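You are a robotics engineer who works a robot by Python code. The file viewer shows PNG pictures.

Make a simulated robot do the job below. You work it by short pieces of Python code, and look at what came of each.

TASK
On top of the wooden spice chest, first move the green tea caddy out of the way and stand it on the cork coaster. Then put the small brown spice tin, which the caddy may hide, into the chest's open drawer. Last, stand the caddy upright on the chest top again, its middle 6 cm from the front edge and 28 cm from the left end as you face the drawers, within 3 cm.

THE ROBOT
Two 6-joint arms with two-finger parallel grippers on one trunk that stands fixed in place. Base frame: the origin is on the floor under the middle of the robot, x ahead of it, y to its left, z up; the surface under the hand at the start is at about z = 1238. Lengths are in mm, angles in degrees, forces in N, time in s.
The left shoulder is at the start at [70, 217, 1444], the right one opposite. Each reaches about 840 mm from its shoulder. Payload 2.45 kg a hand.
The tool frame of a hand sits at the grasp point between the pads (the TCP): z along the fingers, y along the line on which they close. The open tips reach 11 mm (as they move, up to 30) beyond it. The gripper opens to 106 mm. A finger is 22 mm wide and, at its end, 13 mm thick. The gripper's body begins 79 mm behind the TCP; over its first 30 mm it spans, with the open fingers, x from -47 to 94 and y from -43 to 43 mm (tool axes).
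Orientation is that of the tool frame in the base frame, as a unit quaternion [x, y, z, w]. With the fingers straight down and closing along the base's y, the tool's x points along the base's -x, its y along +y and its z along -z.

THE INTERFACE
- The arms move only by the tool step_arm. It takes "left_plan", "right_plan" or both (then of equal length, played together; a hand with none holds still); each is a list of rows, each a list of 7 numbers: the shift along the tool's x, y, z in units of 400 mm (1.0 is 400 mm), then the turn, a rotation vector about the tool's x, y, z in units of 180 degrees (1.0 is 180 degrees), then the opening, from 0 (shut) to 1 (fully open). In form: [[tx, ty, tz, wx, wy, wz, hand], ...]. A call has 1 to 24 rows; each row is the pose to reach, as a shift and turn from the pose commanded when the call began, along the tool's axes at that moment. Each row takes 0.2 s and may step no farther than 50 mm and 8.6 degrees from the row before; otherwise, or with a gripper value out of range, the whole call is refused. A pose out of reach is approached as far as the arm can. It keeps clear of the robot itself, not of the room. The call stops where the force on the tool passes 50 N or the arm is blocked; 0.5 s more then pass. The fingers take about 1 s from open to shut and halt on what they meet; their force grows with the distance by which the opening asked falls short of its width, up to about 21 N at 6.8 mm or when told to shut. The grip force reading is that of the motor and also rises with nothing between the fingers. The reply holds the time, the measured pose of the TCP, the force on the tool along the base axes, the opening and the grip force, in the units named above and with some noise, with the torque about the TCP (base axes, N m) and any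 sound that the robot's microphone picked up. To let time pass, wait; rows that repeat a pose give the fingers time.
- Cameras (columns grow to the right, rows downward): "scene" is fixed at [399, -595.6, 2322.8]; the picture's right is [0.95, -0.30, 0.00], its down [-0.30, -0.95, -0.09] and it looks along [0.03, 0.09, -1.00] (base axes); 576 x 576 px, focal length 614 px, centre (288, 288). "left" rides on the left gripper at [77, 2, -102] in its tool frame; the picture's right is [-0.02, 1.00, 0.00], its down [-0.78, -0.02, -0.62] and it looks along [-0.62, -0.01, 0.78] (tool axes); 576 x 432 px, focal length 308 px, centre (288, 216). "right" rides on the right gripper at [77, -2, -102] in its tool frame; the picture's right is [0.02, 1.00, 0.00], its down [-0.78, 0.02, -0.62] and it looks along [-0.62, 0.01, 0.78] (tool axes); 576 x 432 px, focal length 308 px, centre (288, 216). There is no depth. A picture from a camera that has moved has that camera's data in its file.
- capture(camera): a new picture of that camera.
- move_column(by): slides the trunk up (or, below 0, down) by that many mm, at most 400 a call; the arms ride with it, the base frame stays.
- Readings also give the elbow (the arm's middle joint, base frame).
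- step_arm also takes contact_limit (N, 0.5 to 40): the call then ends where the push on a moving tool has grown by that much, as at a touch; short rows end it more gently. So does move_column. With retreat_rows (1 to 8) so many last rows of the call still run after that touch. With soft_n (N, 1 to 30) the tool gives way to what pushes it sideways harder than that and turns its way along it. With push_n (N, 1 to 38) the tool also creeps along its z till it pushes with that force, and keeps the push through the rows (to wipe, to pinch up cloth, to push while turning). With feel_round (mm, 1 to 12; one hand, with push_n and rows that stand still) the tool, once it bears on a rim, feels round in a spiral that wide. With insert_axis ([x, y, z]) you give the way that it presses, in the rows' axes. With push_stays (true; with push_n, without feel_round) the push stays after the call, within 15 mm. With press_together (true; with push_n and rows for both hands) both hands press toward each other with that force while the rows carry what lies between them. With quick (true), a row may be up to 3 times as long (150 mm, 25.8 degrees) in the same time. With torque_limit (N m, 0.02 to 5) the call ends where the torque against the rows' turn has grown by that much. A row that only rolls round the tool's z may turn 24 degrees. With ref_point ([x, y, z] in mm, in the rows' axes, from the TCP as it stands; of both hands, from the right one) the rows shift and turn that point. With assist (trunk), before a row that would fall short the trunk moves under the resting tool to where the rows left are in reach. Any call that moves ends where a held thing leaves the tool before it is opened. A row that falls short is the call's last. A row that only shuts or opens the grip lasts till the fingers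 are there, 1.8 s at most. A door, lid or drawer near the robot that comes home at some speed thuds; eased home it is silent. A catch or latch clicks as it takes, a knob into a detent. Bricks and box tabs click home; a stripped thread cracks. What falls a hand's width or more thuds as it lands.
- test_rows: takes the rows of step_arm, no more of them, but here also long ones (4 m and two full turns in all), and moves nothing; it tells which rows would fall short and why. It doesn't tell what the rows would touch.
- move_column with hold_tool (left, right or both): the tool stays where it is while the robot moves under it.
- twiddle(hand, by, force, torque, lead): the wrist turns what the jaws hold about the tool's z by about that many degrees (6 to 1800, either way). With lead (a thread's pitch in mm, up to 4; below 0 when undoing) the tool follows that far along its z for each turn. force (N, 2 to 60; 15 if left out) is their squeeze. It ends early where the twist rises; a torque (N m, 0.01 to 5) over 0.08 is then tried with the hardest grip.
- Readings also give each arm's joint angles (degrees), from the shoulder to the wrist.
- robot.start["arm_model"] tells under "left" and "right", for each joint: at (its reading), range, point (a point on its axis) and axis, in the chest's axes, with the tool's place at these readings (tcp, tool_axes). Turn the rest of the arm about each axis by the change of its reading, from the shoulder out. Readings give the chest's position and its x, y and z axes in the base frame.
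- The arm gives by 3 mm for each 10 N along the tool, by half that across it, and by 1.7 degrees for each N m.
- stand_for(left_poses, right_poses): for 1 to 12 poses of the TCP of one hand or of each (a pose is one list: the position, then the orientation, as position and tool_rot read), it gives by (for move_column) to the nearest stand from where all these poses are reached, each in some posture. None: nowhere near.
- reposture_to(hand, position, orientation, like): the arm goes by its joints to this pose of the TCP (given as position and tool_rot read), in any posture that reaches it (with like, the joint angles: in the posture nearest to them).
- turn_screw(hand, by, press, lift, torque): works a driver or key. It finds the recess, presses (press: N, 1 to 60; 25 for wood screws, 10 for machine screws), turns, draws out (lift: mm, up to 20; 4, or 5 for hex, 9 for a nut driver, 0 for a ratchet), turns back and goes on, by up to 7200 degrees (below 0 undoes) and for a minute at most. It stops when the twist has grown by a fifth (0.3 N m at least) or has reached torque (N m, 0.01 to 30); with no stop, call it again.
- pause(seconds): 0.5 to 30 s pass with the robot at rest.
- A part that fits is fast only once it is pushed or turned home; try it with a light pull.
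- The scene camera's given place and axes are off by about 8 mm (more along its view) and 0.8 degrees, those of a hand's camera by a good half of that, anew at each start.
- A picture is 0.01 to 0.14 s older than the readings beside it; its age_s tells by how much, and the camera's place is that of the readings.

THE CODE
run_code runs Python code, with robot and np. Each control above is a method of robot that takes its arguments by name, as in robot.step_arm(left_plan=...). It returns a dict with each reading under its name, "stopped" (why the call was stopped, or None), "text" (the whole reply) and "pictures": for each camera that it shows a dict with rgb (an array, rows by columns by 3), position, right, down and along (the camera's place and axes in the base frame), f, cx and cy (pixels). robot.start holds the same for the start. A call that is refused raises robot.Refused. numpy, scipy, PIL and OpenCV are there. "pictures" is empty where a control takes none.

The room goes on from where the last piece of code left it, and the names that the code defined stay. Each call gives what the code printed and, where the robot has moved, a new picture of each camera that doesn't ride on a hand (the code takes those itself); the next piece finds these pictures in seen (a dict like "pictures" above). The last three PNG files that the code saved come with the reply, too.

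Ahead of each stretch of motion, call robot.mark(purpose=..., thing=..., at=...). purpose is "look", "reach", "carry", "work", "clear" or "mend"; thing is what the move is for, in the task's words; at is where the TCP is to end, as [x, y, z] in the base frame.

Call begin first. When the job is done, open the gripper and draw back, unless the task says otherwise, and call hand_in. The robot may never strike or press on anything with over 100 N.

Request:
begin()

```text
The code runs in /workdir/runs/start0.
clock: 0.0
left_position: [400.9, 336.2, 1431.7]
left_tool_rot: [0.0, 1.0, 0.0, -0.001]
left_contact_force: [-0.3, 0.7, 0.7]
left_ft_torque: [0.0, 0.0, -0.04]
left_width: 106.1
left_grasp_force: 0.1
left_joint angles: [4.2, 146.2, 0.0, 109.7, 145.4, -77.8, 11.0]
left_elbow: [80.0, 380.0, 1694.4]
right_position: [377.8, -456.1, 1433.0]
right_tool_rot: [-0.002, 1.0, 0.0, -0.001]
right_contact_force: [-0.9, 1.1, 0.3]
right_ft_torque: [0.03, -0.02, 0.0]
right_width: 105.8
right_grasp_force: 0.1
right_joint angles: [17.1, 114.4, 0.0, 101.4, 117.1, -102.1, 10.6]
right_elbow: [59.4, -490.0, 1571.1]
trunk travel left (down, up): [-917.0, 23.0]
chest position: [2.0, -1.3, 1444.3]
chest axes: [[1.0, 0.0004, -0.0019], [-0.0004, 1.0, 0.0005], [0.0019, -0.0005, 1.0]]
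at 0 s; pictures: scene
```

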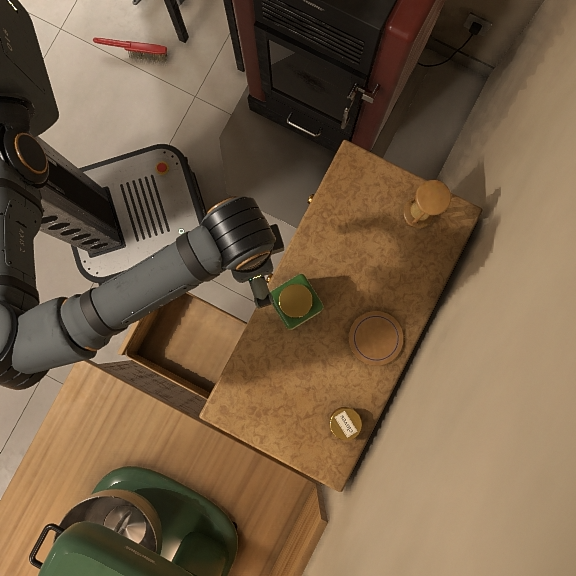

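```python
from PIL import Image
import json
print(robot.start.keys())
def save(p,name,scale=2,crop=None):
    im=Image.fromarray(np.asarray(p['rgb']).astype('uint8'))
    if crop: im=im.crop(crop)
    im=im.resize((im.width*scale,im.height*scale),Image.LANCZOS); im.save(name)
P={}
for c in ['scene','left','right']:
    r=robot.capture(camera=c); P[c]=r['pictures'][c]
    print({k:v for k,v in P[c].items() if k!='rgb'})
    save(P[c],c+'.png')
print(robot.start['arm_model'])
```

```text
dict_keys(['stopped', 'text', 'clock', 'left_position', 'left_tool_rot', 'left_contact_force', 'left_ft_torque', 'left_width', 'left_grasp_force', 'left_joint angles', 'left_elbow', 'right_position', 'right_tool_rot', 'right_contact_force', 'right_ft_torque', 'right_width', 'right_grasp_force', 'right_joint angles', 'right_elbow', 'trunk travel left (down, up)', 'chest position', 'chest axes', 'pictures', 'arm_model'])
{'position': array([ 399. , -595.6, 2322.8]), 'right': array([ 0.9526, -0.3042,  0.    ]), 'down': array([-0.3029, -0.9487, -0.0909]), 'along': array([ 0.0276,  0.0866, -0.9959]), 'f': 613.7, 'cx': 288.0, 'cy': 288.0, 'age_s': 0.08}
{'position': array([ 324.2,  337.2, 1533. ]), 'right': array([ 2.140e-02,  9.998e-01, -8.000e-04]), 'down': array([ 0.7838, -0.0163,  0.6208]), 'along': array([ 0.6206, -0.0139, -0.784 ]), 'f': 307.5, 'cx': 288.0, 'cy': 216.0, 'age_s': 0.027}
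{'position': array([ 300.7, -458.3, 1534.2]), 'right': array([-2.250e-02,  9.997e-01, -6.000e-04]), 'down': array([0.784 , 0.0181, 0.6205]), 'along': array([ 0.6203,  0.0134, -0.7843]), 'f': 307.5, 'cx': 288.0, 'cy': 216.0, 'age_s': 0.039}
{'left': {'at': [4.18, 146.19, 0.0, 109.66, 145.45, -77.8, 11.0], 'range': [[-66.0, 170.0], [-23.0, 147.0], [0.0, 0.0], [2.0, 144.0], [-164.0, 164.0], [-115.0, 55.0], [-172.0, 172.0]], 'point': [[67.3, 148.4, 0.5], [67.3, 217.5, 0.4], [61.8, 267.2, 74.4], [78.4, 383.2, 249.2], [185.6, 379.4, 251.5], [396.0, 338.3, 205.8], [396.2, 338.2, 150.8]], 'axis': [[0.0, -1.0, 0.0005], [0.9972, 0.0, 0.0747], [0.0, 0.0, 0.0], [0.0416, 0.8306, -0.5553], [-0.9599, 0.1874, 0.2084], [-0.1914, -0.9815, 0.0007], [-0.0027, 0.0012, 1.0]], 'slides': [False, False, False, False, False, False, False], 'tcp': [396.6, 338.0, -11.2], 'tool_axes': [[-1.0, 0.0005, -0.0027], [0.0006, 1.0, -0.0012], [0.0027, -0.0012, -1.0]]}, 'right': {'at': [17.11, 114.39, 0.0, 101.44, 117.08, -102.07, 10.62], 'range': [[-66.0, 170.0], [-23.0, 147.0], [0.0, 0.0], [2.0, 144.0], [-164.0, 164.0], [-115.0, 55.0], [-172.0, 172.0]], 'point': [[67.3, -146.9, 0.6], [67.3, -215.9, 0.7], [56.4, -297.2, 35.9], [59.2, -486.9, 127.0], [160.4, -494.6, 162.0], [370.9, -455.0, 208.4], [371.1, -455.0, 153.4]], 'axis': [[0.0, -1.0, 0.0005], [-0.9552, -0.0002, -0.296], [0.0, 0.0, 0.0], [-0.2696, 0.4134, 0.8697], [0.9605, 0.1808, 0.2117], [0.1848, -0.9828, 0.0011], [0.0028, -0.0006, -1.0]], 'slides': [False, False, False, False, False, False, False], 'tcp': [371.5, -455.1, -8.6], 'tool_axes': [[-1.0, -0.0005, -0.0028], [-0.0005, 1.0, -0.0006], [0.0028, -0.0006, -1.0]]}}
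at 0 s; pictures: scene.png, left.png, right.png
```

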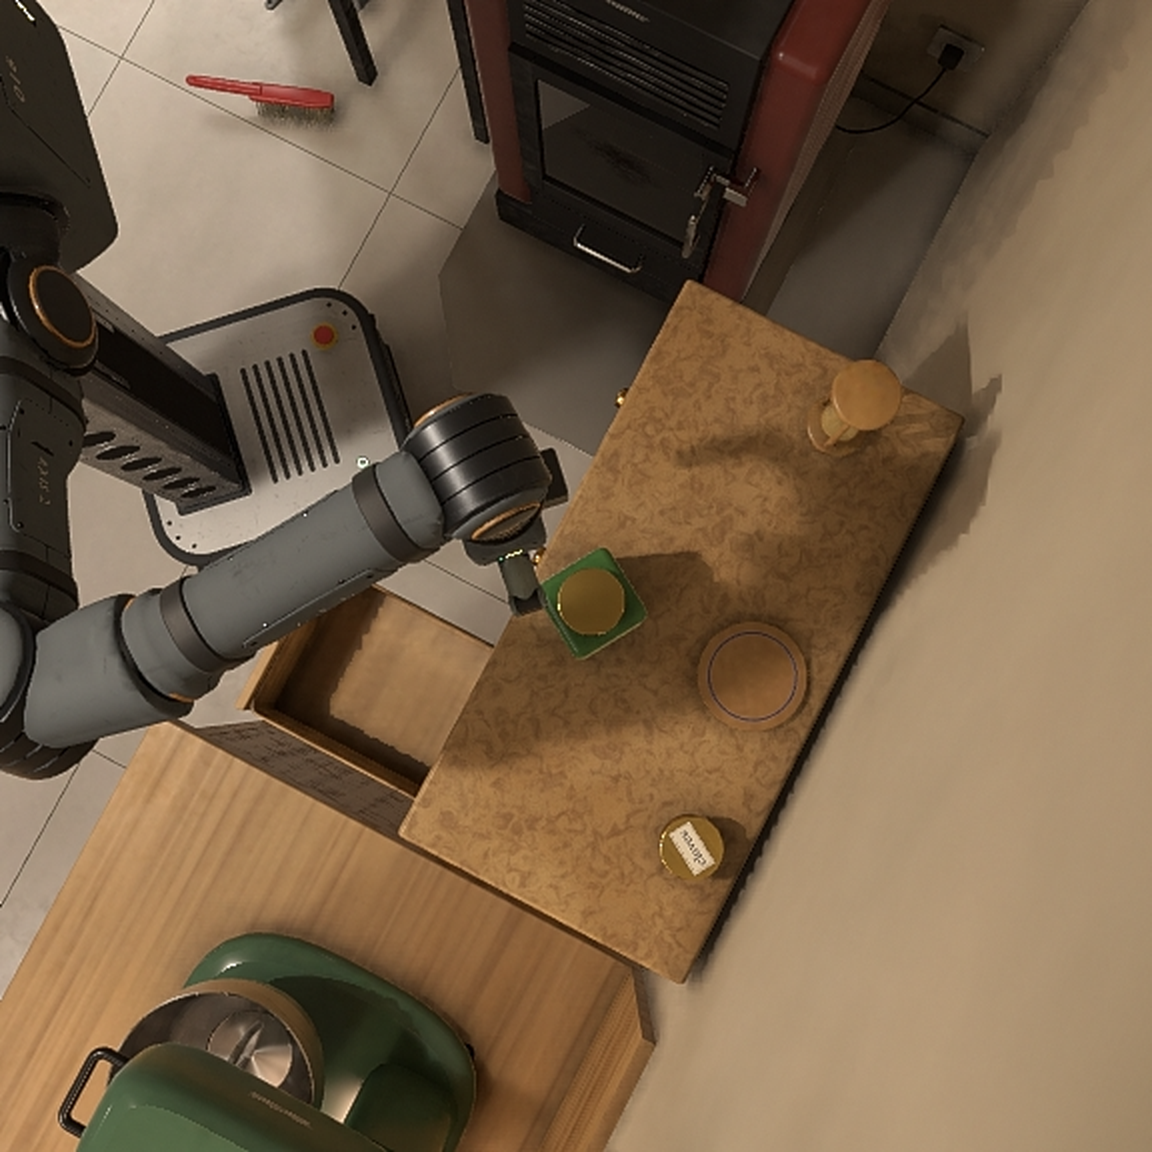

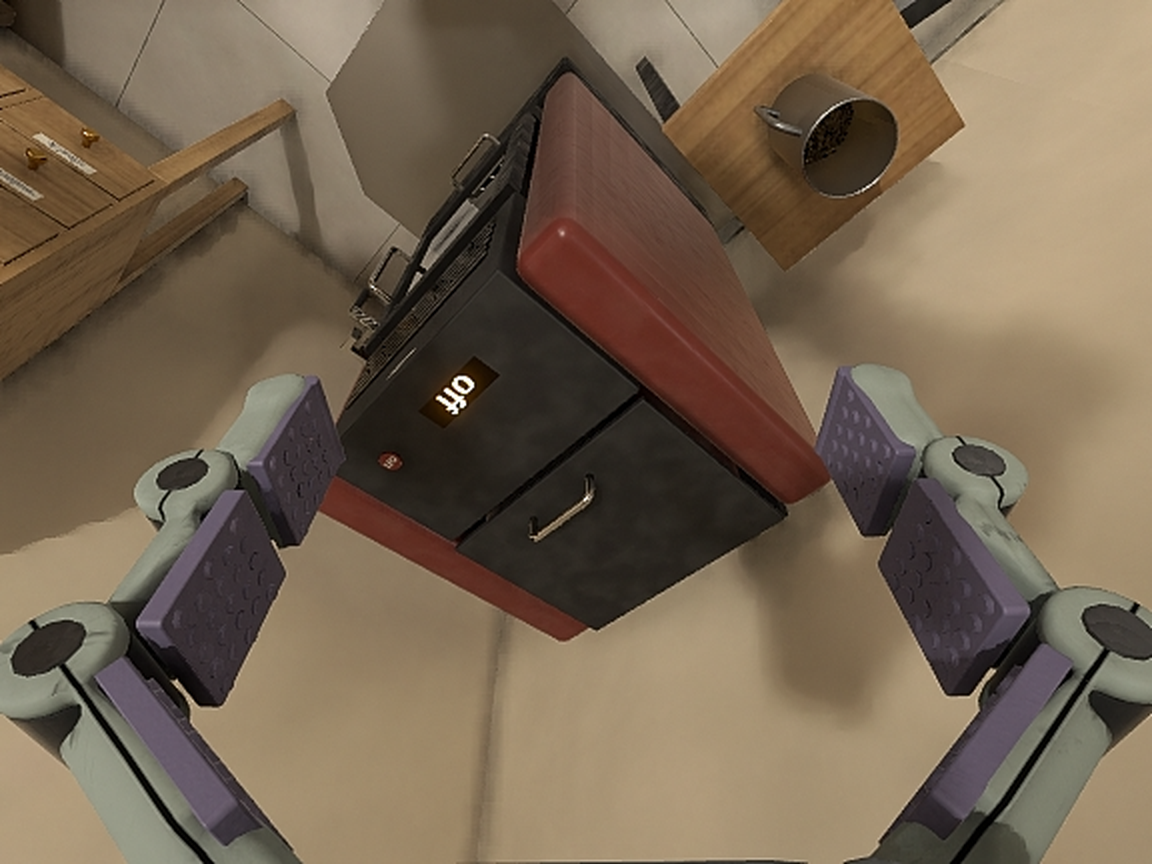

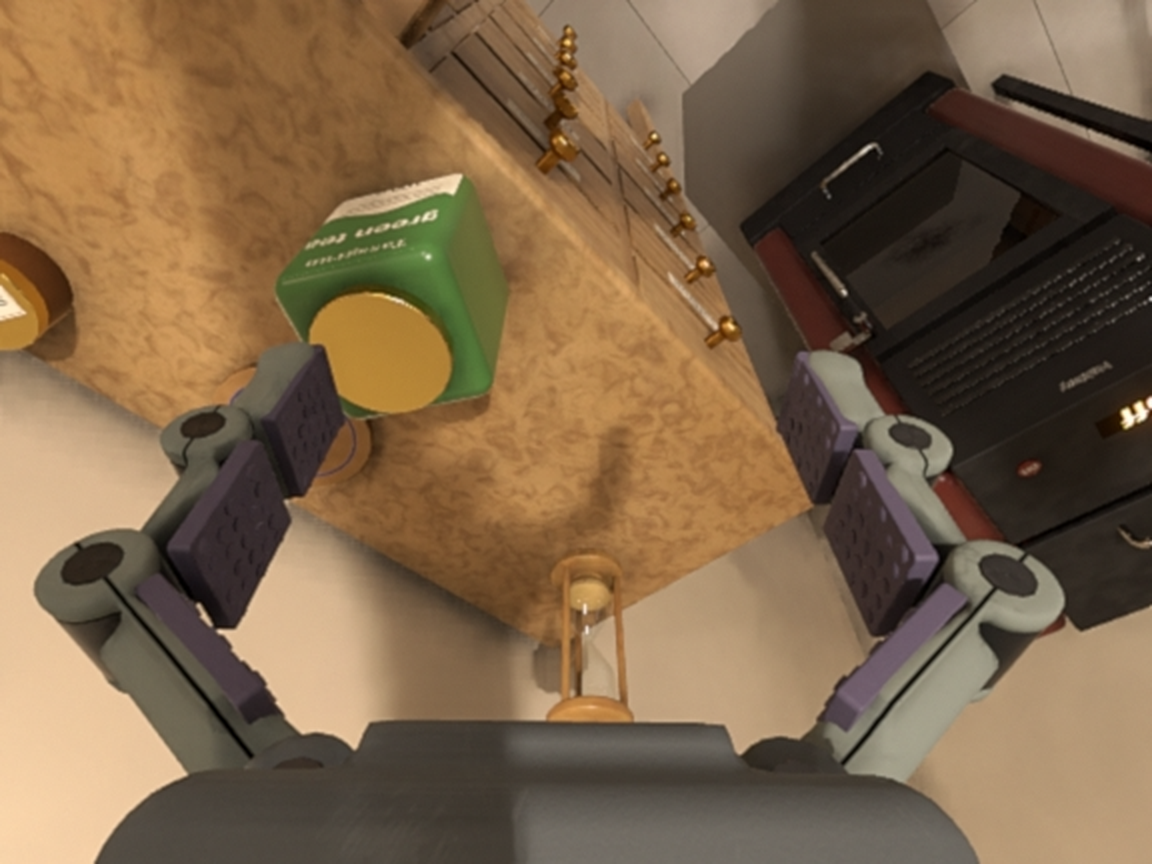

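```python
def ray(p,u,v):
    d=np.array(p['along'])+np.array(p['right'])*(u-p['cx'])/p['f']+np.array(p['down'])*(v-p['cy'])/p['f']
    return np.array(p['position'],float),d/np.linalg.norm(d)
def onz(p,u,v,z):
    o,d=ray(p,u,v); return o+d*(z-o[2])/d[2]
def proj(p,X):
    d=np.array(X,float)-p['position']; z=d@p['along']
    return np.array([p['cx']+p['f']*(d@p['right'])/z,p['cy']+p['f']*(d@p['down'])/z]).T
def tri(obs):
    A=np.zeros((3,3));b=np.zeros(3)
    for p,u,v in obs:
        o,d=ray(p,u,v);M=np.eye(3)-np.outer(d,d);A+=M;b+=M@o
    X=np.linalg.solve(A,b)
    return X,[np.round(proj(p,X)-[u,v],1) for p,u,v in obs]
np.set_printoptions(suppress=True,precision=2)
save(P['scene'],'a.png',8,(250,255,410,375))
save(P['scene'],'b.png',6,(100,280,260,440))
save(P['right'],'c.png',5,(100,60,300,260))
for uv in [(344.5,140.5),(199.5,416.5),(341.5,491.5),(482,209)]:
    print(onz(P['scene'],*uv,1238))
print(tri([(P['scene'],295.5,301),(P['right'],190,176)]))
print(tri([(P['scene'],344.5,140.5),(P['right'],407,254.5)]))
```

```text
[ 608.49 -276.4  1238.  ]
[ 213.88 -668.47 1238.  ]
[ 409.79 -864.68 1238.  ]
[ 804.31 -471.53 1238.  ]
(array([ 431.31, -533.44, 1320.42]), [array([-0.2,  0.7]), array([1.2, 0.8])])
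(array([ 612.58, -276.46, 1223.14]), [array([1.3, 2.1]), array([ 3.3, -0.2])])
at 0 s; pictures: a.png, b.png, c.png
```

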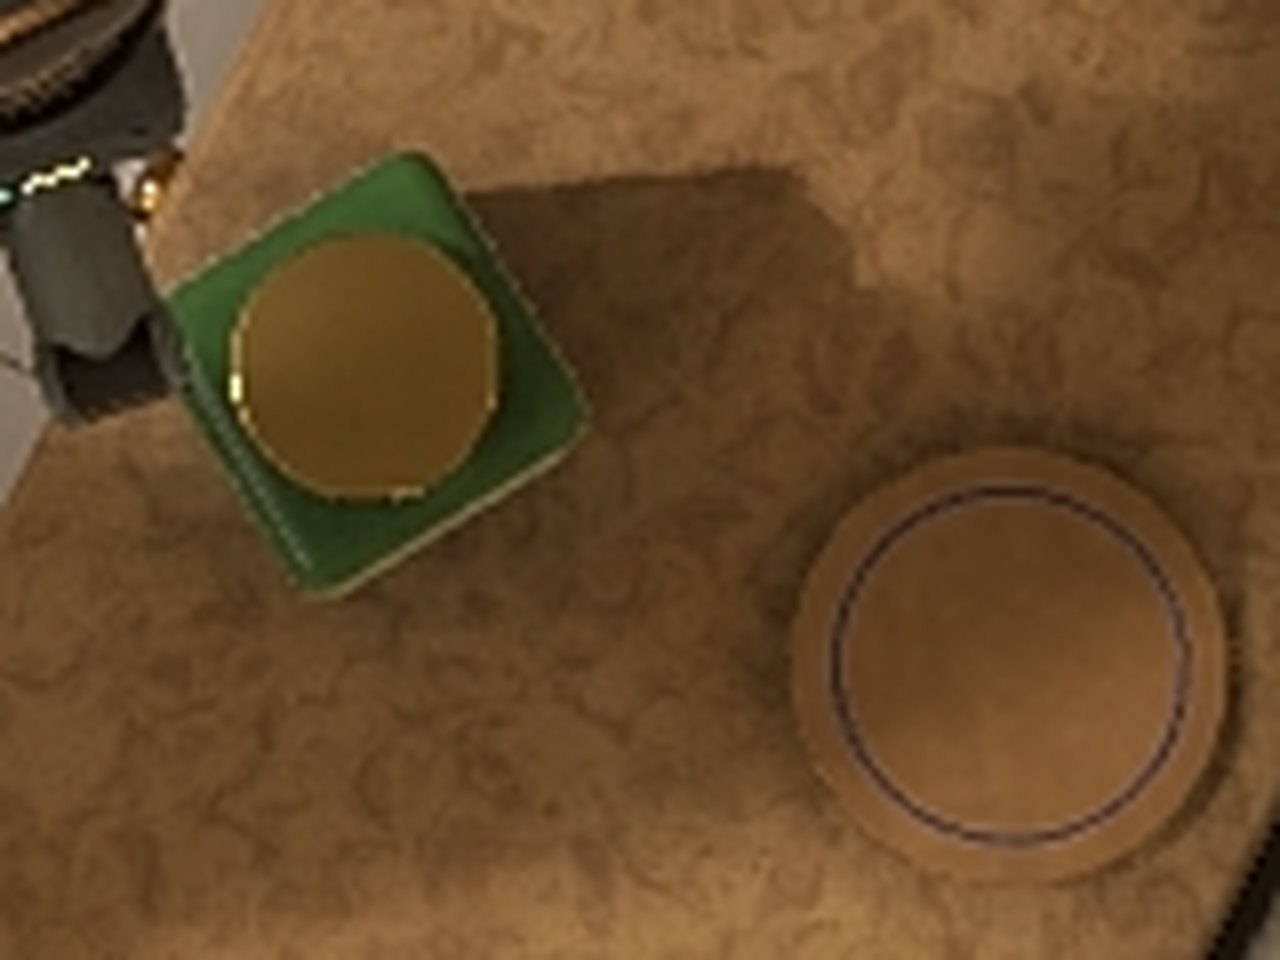

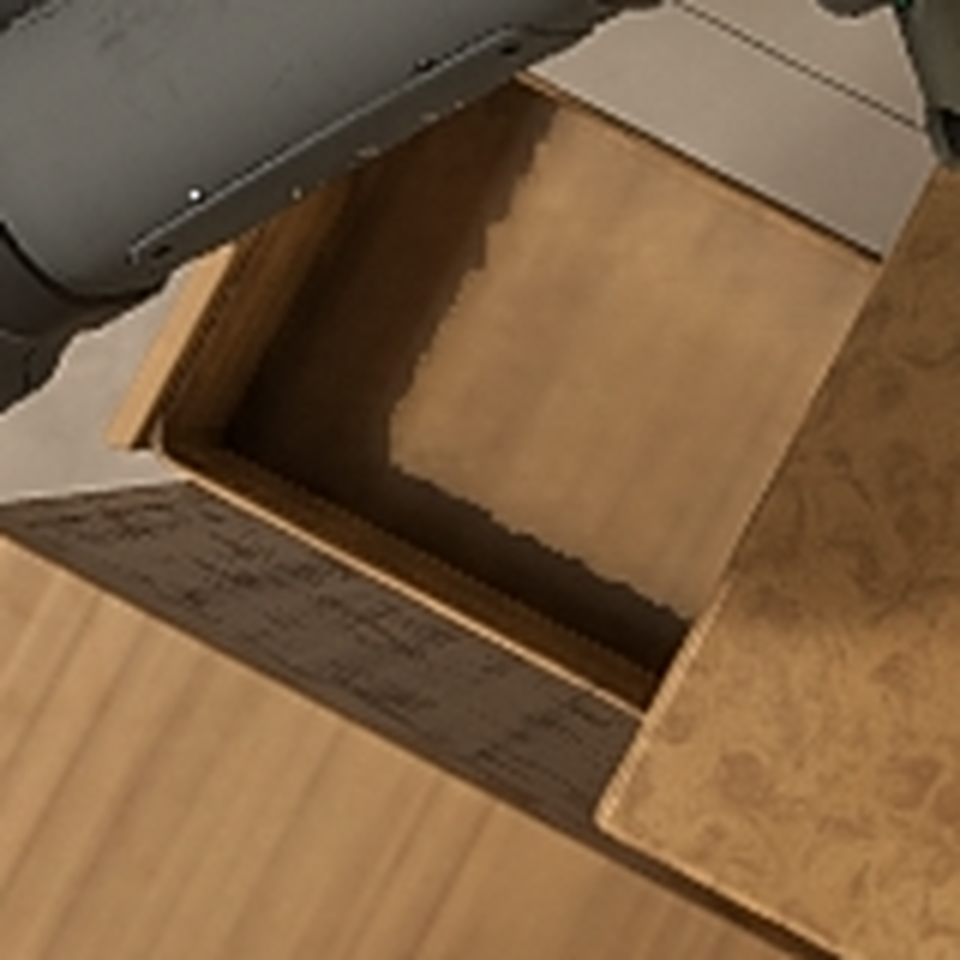

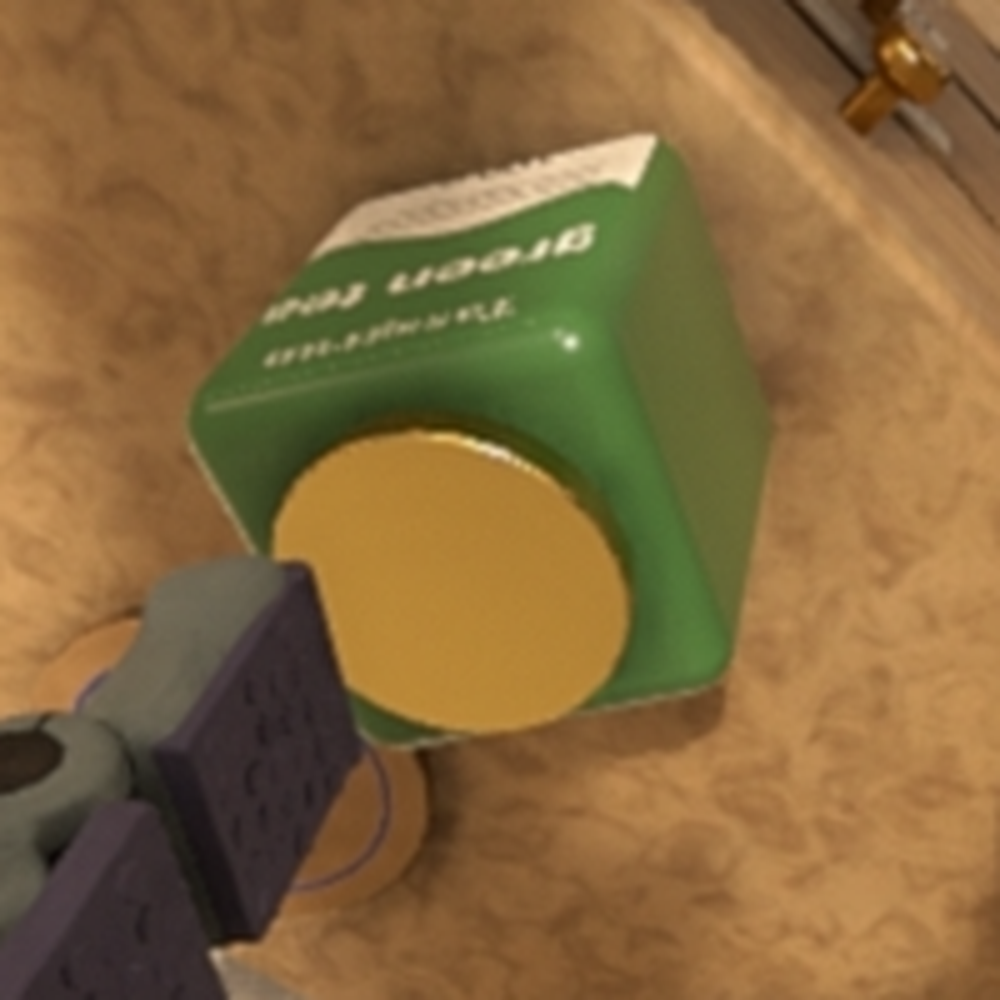

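```python
import cv2
def rect(p,z,x0=50,x1=850,y0=-950,y1=-200,s=1.4):
    xs=np.arange(x0,x1,1/s); ys=np.arange(y1,y0,-1/s)
    X,Y=np.meshgrid(xs,ys); Q=np.stack([X,Y,np.full_like(X,z)],-1).reshape(-1,3)
    uv=proj(p,Q).reshape(X.shape+(2,)).astype('float32')-0.5
    return cv2.remap(np.asarray(p['rgb']).astype('uint8'),uv[...,0],uv[...,1],cv2.INTER_CUBIC)
A=rect(P['scene'],1238);B=rect(P['right'],1238)
def grid(im,x0=50,x1=850,y0=-950,y1=-200,s=1.4):
    im=im.copy()
    for x in range(100,x1,100):
        cv2.line(im,(int((x-x0)*s),0),(int((x-x0)*s),im.shape[0]),(0,255,255),1);cv2.putText(im,str(x),(int((x-x0)*s),12),0,0.5,(0,255,255))
    for y in range(-900,y1,100):
        cv2.line(im,(0,int((y1-y)*s)),(im.shape[1],int((y1-y)*s)),(0,255,255),1);cv2.putText(im,str(y),(0,int((y1-y)*s)),0,0.5,(0,255,255))
    return im
Image.fromarray(grid(A)).save('a.png');Image.fromarray(grid(B)).save('b.png')
```

```text
at 0 s; pictures: a.png, b.png
```

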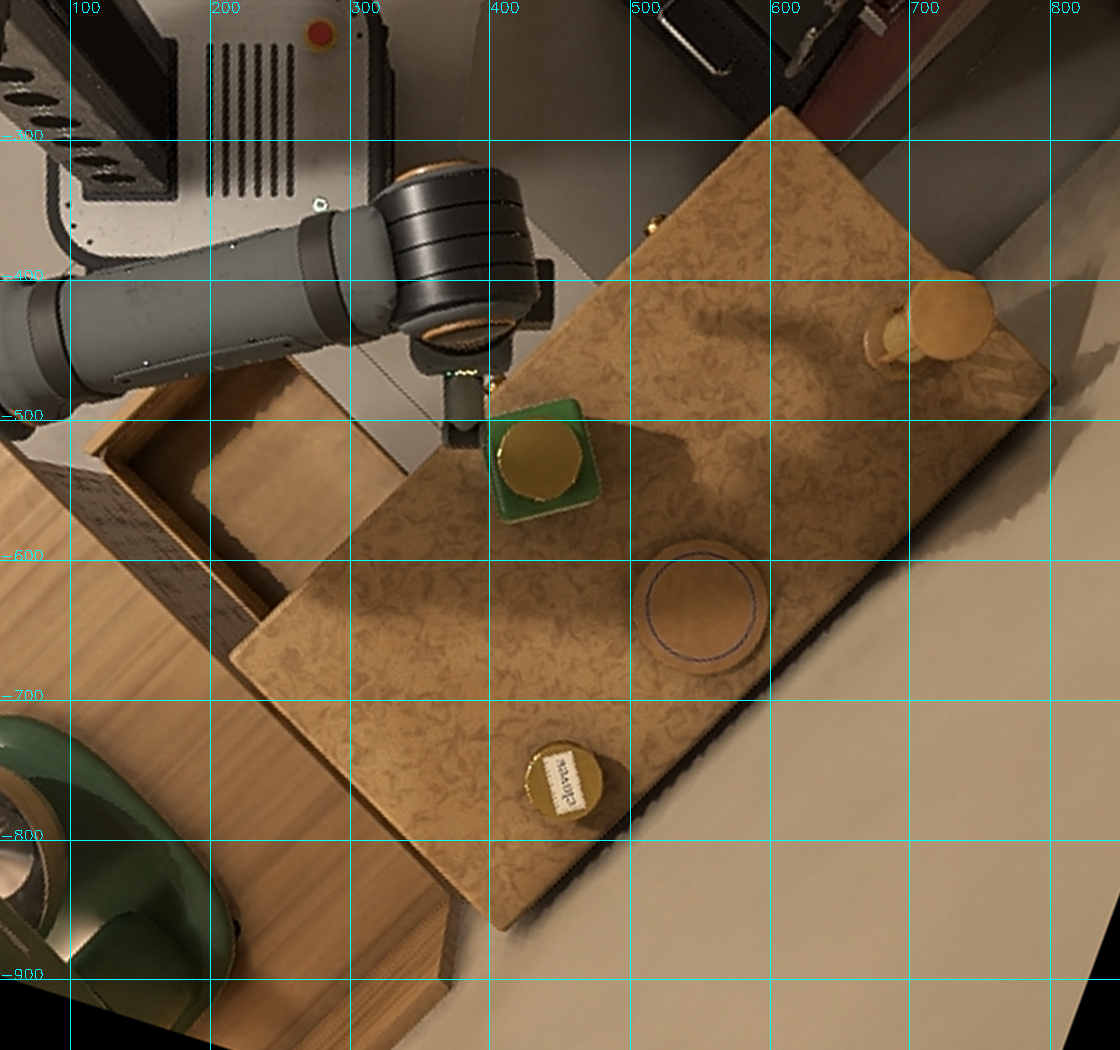

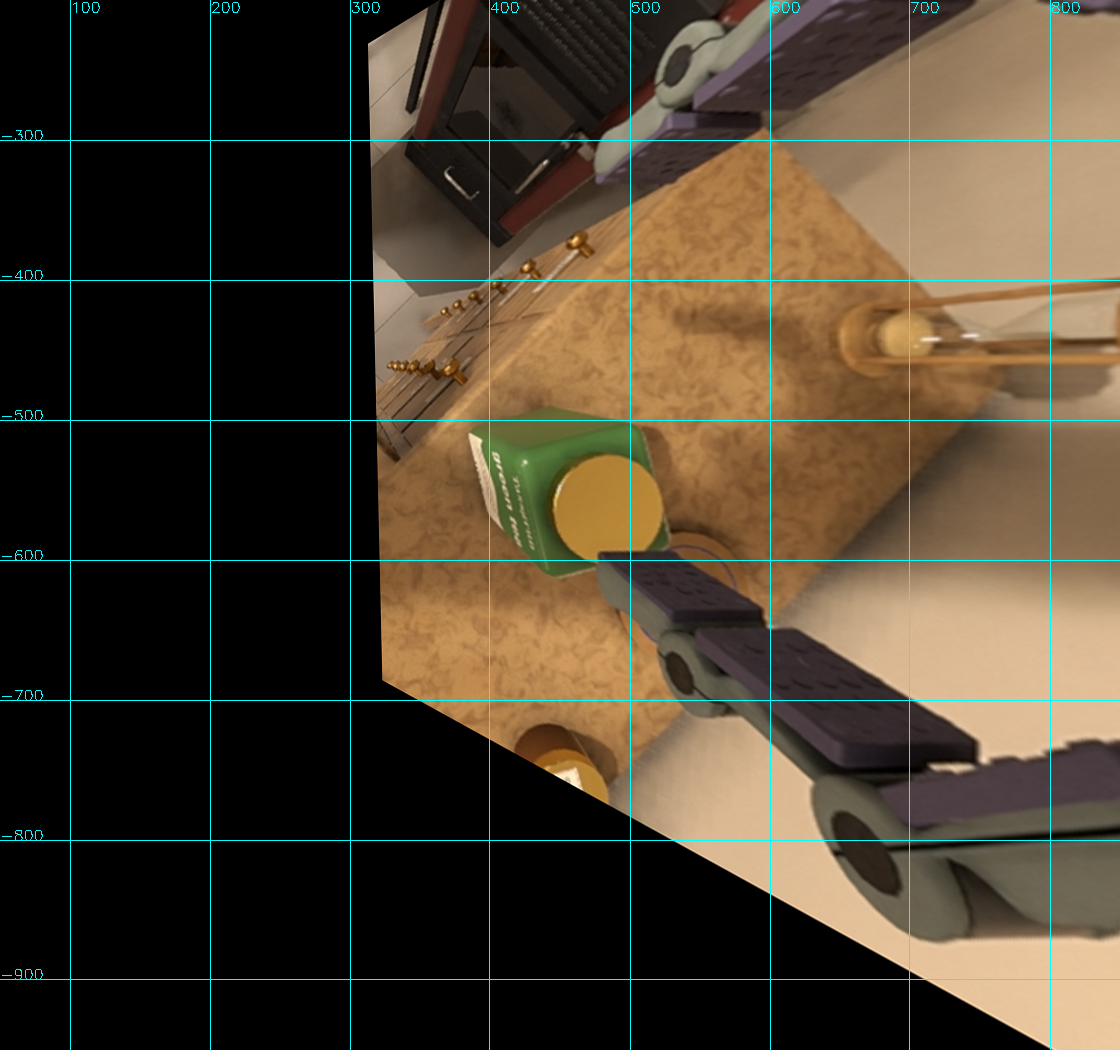

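```python
from scipy.spatial.transform import Rotation as Rot
from scipy.optimize import least_squares
def hp(im):
    g=np.log(cv2.cvtColor(im,cv2.COLOR_RGB2GRAY).astype('float32')+5)
    return cv2.GaussianBlur(g,(0,0),1.5)-cv2.GaussianBlur(g,(0,0),8)
def match(p1,p2,z=1238,step=25,half=28,srch=45,thr=0.6):
    a=hp(rect(p1,z));b=hp(rect(p2,z));out=[]
    for x in range(240,800,step):
        for y in range(-850,-280,step):
            # on chest?
            s_=((x-608)*-1+(y+276)*-1)/1.414; t_=((x-608)-(y+276))/1.414
            if not(25<s_<530 and 25<t_<250): continue
            c=int((x-50)*1.4);r=int((-200-y)*1.4)
            T=a[r-half:r+half+1,c-half:c+half+1];S=b[r-half-srch:r+half+srch+1,c-half-srch:c+half+srch+1]
            if T.std()<1e-4 or S.shape!=(2*(half+srch)+1,)*2: continue
            m=cv2.matchTemplate(S,T,cv2.TM_CCOEFF_NORMED);_,v,_,l=cv2.minMaxLoc(m)
            if v>thr and 0<l[0]<2*srch and 0<l[1]<2*srch and T.std()<0.05:
                i,j=l
                dx=0.5*(m[j,i-1]-m[j,i+1])/(m[j,i-1]-2*m[j,i]+m[j,i+1]);dy=0.5*(m[j-1,i]-m[j+1,i])/(m[j-1,i]-2*m[j,i]+m[j+1,i])
                X1=np.array([50+c/1.4,-200-r/1.4,z]);X2=X1+np.array([(i+dx-srch)/1.4,-(j+dy-srch)/1.4,0])
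                out.append((X1,X2,v,proj(p1,X1),proj(p2,X2)))
    return out
M=match(P['scene'],P['right'])
for m in M: print(m[0][:2],(m[1]-m[0])[:2],round(m[2],2))
```

```text
[ 290. -700.] [ -9.12 -23.38] 1.0
[ 290. -650.] [-12.12   6.92] 0.79
[ 315. -725.] [-16.36 -10.63] 1.0
[ 315. -700.] [-30.5  -27.02] 0.7
[ 340. -750.] [ -5.69 -28.57] 0.89
[ 340. -725.] [-30.05 -17.2 ] 1.0
[ 365. -775.] [ 24.24 -28.57] 0.61
[ 365. -750.] [-21.49 -11.43] 1.0
[ 365. -675.] [-7.56  9.31] 0.76
[ 365. -650.] [-7.81  8.25] 0.93
[ 365. -625.] [-8.02  7.41] 0.95
[ 365. -600.] [-8.16  6.58] 0.95
[ 365. -575.] [-8.31  5.71] 0.94
[ 389.29 -775.  ] [-10.02 -30.71] 0.8
[ 389.29 -675.  ] [-8.86  9.35] 0.94
[ 389.29 -650.  ] [-8.81  8.52] 0.94
[ 389.29 -625.  ] [-8.97  7.55] 0.93
[ 389.29 -600.  ] [-9.15  6.7 ] 0.91
[ 414.29 -800.  ] [ 8.59 -7.12] 0.73
[ 414.29 -775.  ] [-27.19 -25.71] 0.88
[ 414.29 -700.  ] [-9.66 10.69] 0.91
[ 414.29 -675.  ] [-9.79  9.69] 0.95
[ 414.29 -650.  ] [-9.83  8.96] 0.93
[ 414.29 -625.  ] [-9.98  7.88] 0.92
[ 440. -700.] [-10.58  11.31] 0.91
[ 440. -675.] [-10.86  10.  ] 0.93
[ 440. -650.] [-11.11   9.02] 0.92
[ 440. -625.] [-11.07   7.82] 0.72
[ 465. -700.] [-11.69  11.49] 0.87
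[ 465. -675.] [-11.83  10.34] 0.9
[ 465. -650.] [-11.77   9.36] 0.91
[ 490. -700.] [-12.68  11.51] 0.94
[ 490. -675.] [-12.85  10.67] 0.87
[ 490. -650.] [-12.11  10.06] 0.68
[ 490. -475.] [-14.14   2.56] 0.91
[ 490. -450.] [-14.16   1.67] 0.94
[ 515. -700.] [-14.62  12.17] 0.65
[ 515. -475.] [-15.09   2.73] 0.93
[ 515. -450.] [-15.14   1.73] 0.91
[ 515. -425.] [-15.28   0.53] 0.93
[ 540. -475.] [-16.5    2.99] 0.92
[ 540. -450.] [-16.71   2.15] 0.86
[ 565.   -549.29] [-17.1    6.05] 0.8
[ 565.   -524.29] [-16.87   5.07] 0.82
[ 565. -500.] [-17.58   4.  ] 0.92
[ 565. -475.] [-17.83   3.21] 0.91
[ 565. -450.] [-17.7    2.39] 0.81
[ 565. -400.] [-18.05  -0.18] 0.89
[ 565.   -374.29] [-18.4   -1.47] 0.92
[ 590.   -549.29] [-18.92   6.24] 0.91
[ 590.   -524.29] [-18.98   5.3 ] 0.9
[ 590. -500.] [-19.11   4.22] 0.9
[ 590. -475.] [-19.23   3.08] 0.91
[ 590. -450.] [-19.53   1.92] 0.89
[ 590. -400.] [-19.52  -0.39] 0.86
[ 590.   -374.29] [-19.69  -1.69] 0.91
[ 590. -350.] [-19.82  -2.82] 0.9
[ 615. -600.] [-19.34   9.12] 0.72
[ 615. -575.] [-20.07   7.78] 0.93
[ 615.   -549.29] [-20.03   6.54] 0.93
[ 615.   -524.29] [-19.89   5.41] 0.88
[ 615. -500.] [-20.14   4.1 ] 0.89
[ 615. -475.] [-20.77   3.05] 0.9
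[ 615. -425.] [-20.71   1.25] 0.9
[ 615. -400.] [-20.99  -0.21] 0.86
[ 615.   -374.29] [-21.08  -1.57] 0.89
[ 615. -350.] [-21.24  -2.85] 0.91
[ 615. -325.] [-21.45  -4.21] 0.82
[ 640. -575.] [-21.48   7.76] 0.9
[ 640.   -549.29] [-21.5    6.48] 0.91
[ 640.   -524.29] [-21.86   5.5 ] 0.87
[ 640. -500.] [-22.08   4.6 ] 0.85
[ 640. -475.] [-22.12   3.36] 0.84
[ 640. -450.] [-22.     2.13] 0.75
[ 640. -425.] [-22.13   0.85] 0.86
[ 640. -400.] [-22.81  -0.39] 0.88
[ 640.   -374.29] [-23.03  -1.51] 0.93
[ 640. -350.] [-22.71  -2.96] 0.83
[ 665.   -549.29] [-23.16   6.62] 0.89
[ 665.   -524.29] [-23.24   5.71] 0.91
[ 665. -500.] [-23.36   4.69] 0.89
[ 665. -400.] [-23.83  -0.3 ] 0.83
[ 665.   -374.29] [-23.99  -1.61] 0.72
[ 690.   -524.29] [-24.46   5.78] 0.88
[ 690. -500.] [-24.48   4.69] 0.83
[ 714.29 -500.  ] [-26.71   4.55] 0.84
at 0 s; pictures: none, as the robot has not moved
```

```python
G=[m for m in M if m[2]>0.85 and abs((m[1]-m[0])[0]-(-8-0.05*(m[0][0]-365)))<2.5 and abs((m[1]-m[0])[1]-(-0.04*(m[0][1]+405)))<2.5]
print(len(G))
def Rcam(p): return np.array([p['right'],p['down'],p['along']]).T
def adj(p,e):
    R=Rcam(p);q=dict(p);q['position']=np.array(p['position'])+R@e[:3]
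    R2=R@Rot.from_rotvec(np.radians(e[3:6])).as_matrix()
    q['right'],q['down'],q['along']=R2.T;return q
def res(x):
    s=adj(P['scene'],x[:6]);h=adj(P['right'],x[6:12]);z=x[12];r=[]
    for m in G:
        r+=list((onz(s,*m[3],z)-onz(h,*m[4],z))[:2]/0.4)
    r+=list(x[:6]/np.array([5,5,10,.5,.5,.5]))+list(x[6:12]/np.array([2.5,2.5,4,.3,.3,.3]))+[(z-1238)/4]
    return np.array(r)
f=least_squares(res,np.r_[np.zeros(12),1238]);print(f.x,f.cost,np.sqrt(np.diag(np.linalg.inv(f.jac.T@f.jac))))
ES,EH,ZT=f.x[:6],f.x[6:12],f.x[12]
S=adj(P['scene'],ES);H=adj(P['right'],EH)
print('lid',tri([(S,250+366/8,255+366/8),(H,100+452/5,60+581/5)]))
for uv in [(344.5,139.5),(199,416.8),(341.5,492),(482.5,209)]:
    print(onz(S,*uv,ZT))
print('coaster',onz(S,250+1011/8,255+666/8,ZT+5))
print('tin',onz(S,345.7,423.5,ZT+35))
print('tcp in scene',proj(S,[377.8,-456.1-59,1425]))
save(P['scene'],'a.png',10,(305,385,385,465))
save(P['right'],'b.png',10,(0,100,80,200))
save(P['scene'],'c.png',10,(220,210,320,320))
```

```text
59
[  -0.17   -1.73   11.67   -0.11   -0.32   -0.14   -0.49    1.31   -4.74
   -0.61    0.02    0.12 1233.96] 12.828462576653282 [4.23 3.92 8.47 0.23 0.26 0.26 2.38 2.31 3.15 0.07 0.18 0.2  3.33]
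lid (array([ 426.4 , -531.41, 1333.88]), [array([-0.1,  0.2]), array([0.3, 0.1])])
[ 600.98 -274.05 1233.96]
[ 208.71 -666.27 1233.96]
[ 404.74 -861.06 1233.96]
[ 795.68 -469.21 1233.96]
coaster [ 543.14 -629.88 1238.96]
tin [ 445.74 -748.27 1268.96]
tcp in scene [260.73 296.02]
at 0 s; pictures: a.png, b.png, c.png
```

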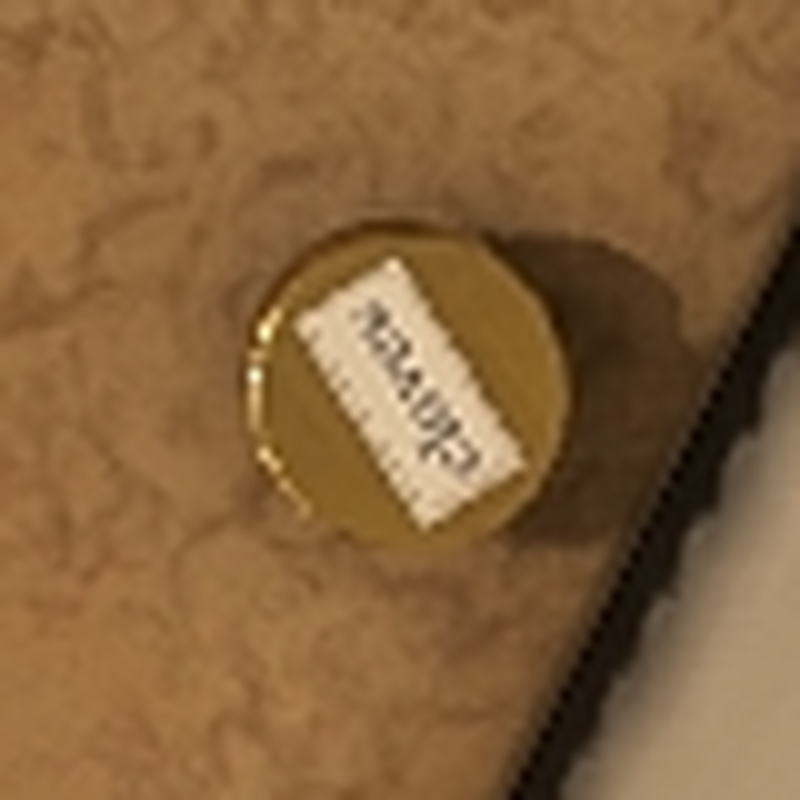

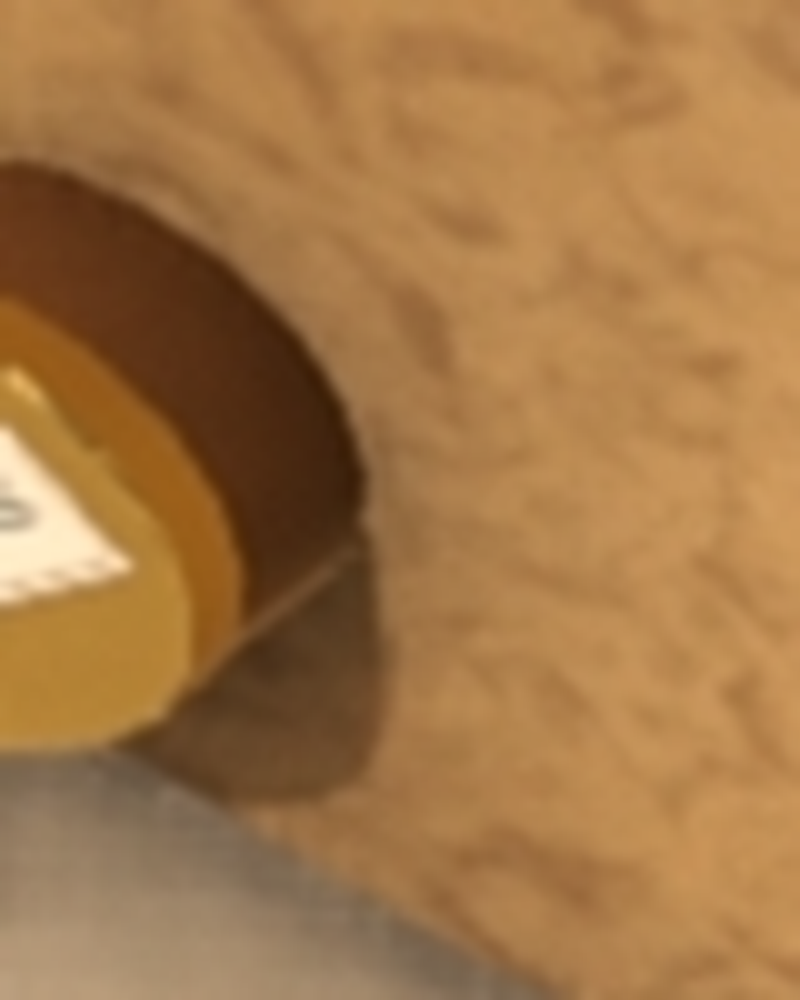

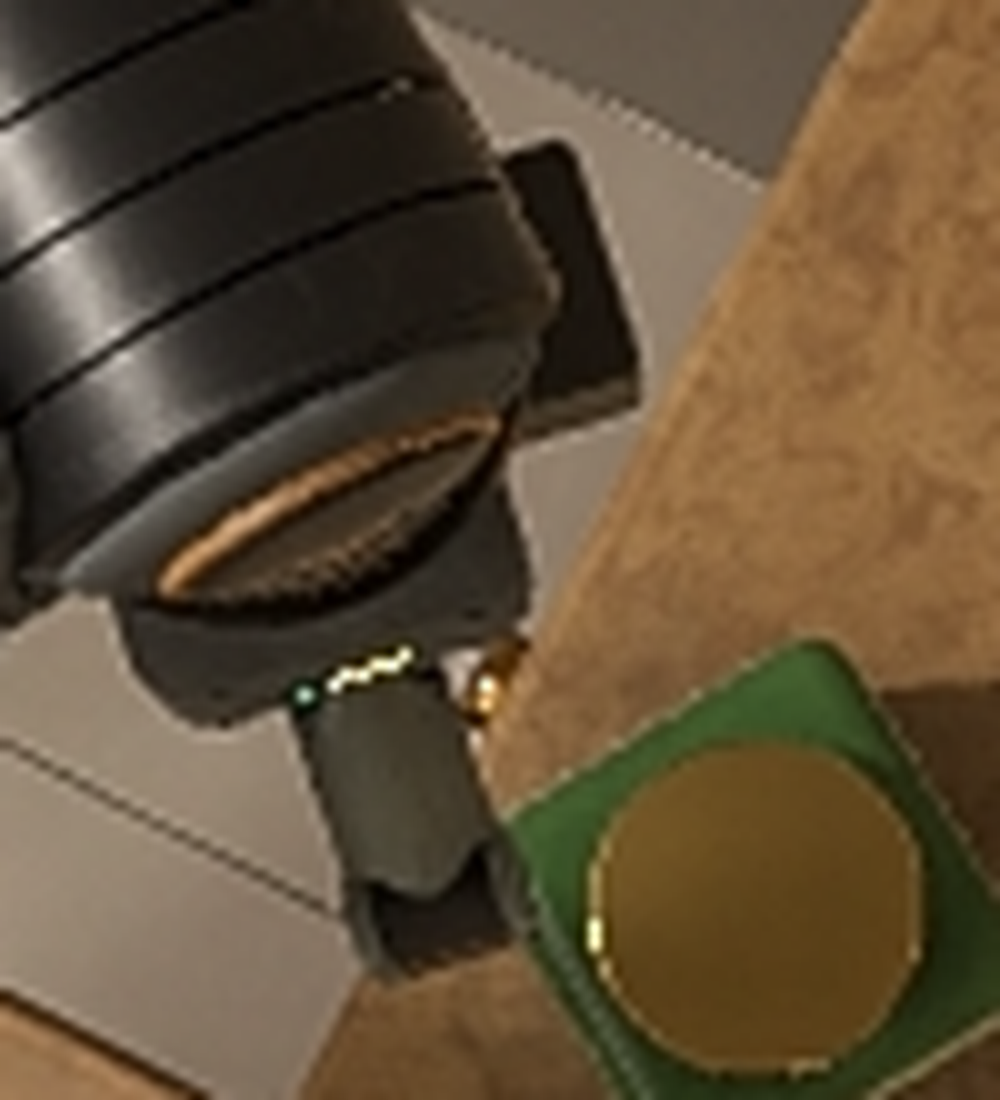

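```python
FL=onz(S,344.5,139.5,ZT);FR=onz(S,199,416.8,ZT)
eu=(FR-FL)/np.linalg.norm(FR-FL); en=np.array([-eu[1],eu[0],0]); print(eu,en)
def ch(X): return np.array([(X-FL)@eu,(X-FL)@en,X[2]])
for uv in [(440,168),(467,115),(493,68)]:
    print('wall base z0',ch(onz(S,*uv,0)),'z80',ch(onz(S,*uv,80)))
for uv in [(327,520),(305,572)]:
    print('counter back',ch(onz(S,*uv,950)))
print('back',ch(onz(S,341.5,492,ZT)),ch(onz(S,482.5,209,ZT)))
def s8(a,b,z): return onz(S,250+a/8,255+b/8,z)
E=[((175,293),(385,158)),((435,165),(585,400)),((575,440),(340,596))]
for a,b in E:
    d=s8(*b,1318)-s8(*a,1318);print(np.degrees(np.arctan2(d[1],d[0])),s8(*a,1318),s8(*b,1318))
print('bottom edge',onz(H,100+355/5,60+205/5,ZT+3),onz(H,100+655/5,60+135/5,ZT+3),onz(H,100+682/5,60+155/5,ZT+3),onz(H,100+773/5,60+425/5,ZT+3))
print('tin label corner',tri([(S,305+39.3,385+25.5),(H,13.5,157)]))
print('wrist box',onz(S,220+57,210+14,1560),onz(S,220+64,210+38,1560))
save(P['scene'],'a.png',5,(390,20,550,230))
save(P['right'],'b.png',5,(180,0,400,200))
save(P['scene'],'c.png',5,(260,400,420,576))
```

```text
[-0.71 -0.71  0.  ] [ 0.71 -0.71  0.  ]
wall base z0 [-489.65  281.61    0.  ] z80 [-459.98  274.74   80.  ]
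wall base z0 [-725.88  281.71    0.  ] z80 [-688.03  274.84   80.  ]
wall base z0 [-942.09  288.92    0.  ] z80 [-896.75  281.79   80.  ]
counter back [669.66 326.31 950.  ]
counter back [787.51 333.87 950.  ]
back [ 553.82  276.35 1233.96] [   0.31  275.67 1233.96]
15.299805274592998 [ 394.51 -504.33 1318.  ] [ 443.5  -490.93 1318.  ]
-75.25293505460783 [ 452.77 -495.37 1318.  ] [ 467.19 -550.16 1318.  ]
-164.0344770511953 [ 462.78 -557.27 1318.  ] [ 407.91 -572.97 1318.  ]
bottom edge [ 401.81 -569.73 1236.96] [ 387.55 -510.4  1236.96] [ 391.09 -505.62 1236.96] [ 446.37 -490.96 1236.96]
tin label corner (array([ 450.52, -727.64, 1264.64]), [array([ 0. , -0.1]), array([-0.2, -0.2])])
wrist box [ 427.02 -447.48 1560.  ] [ 426.25 -478.79 1560.  ]
at 0 s; pictures: a.png, b.png, c.png
```

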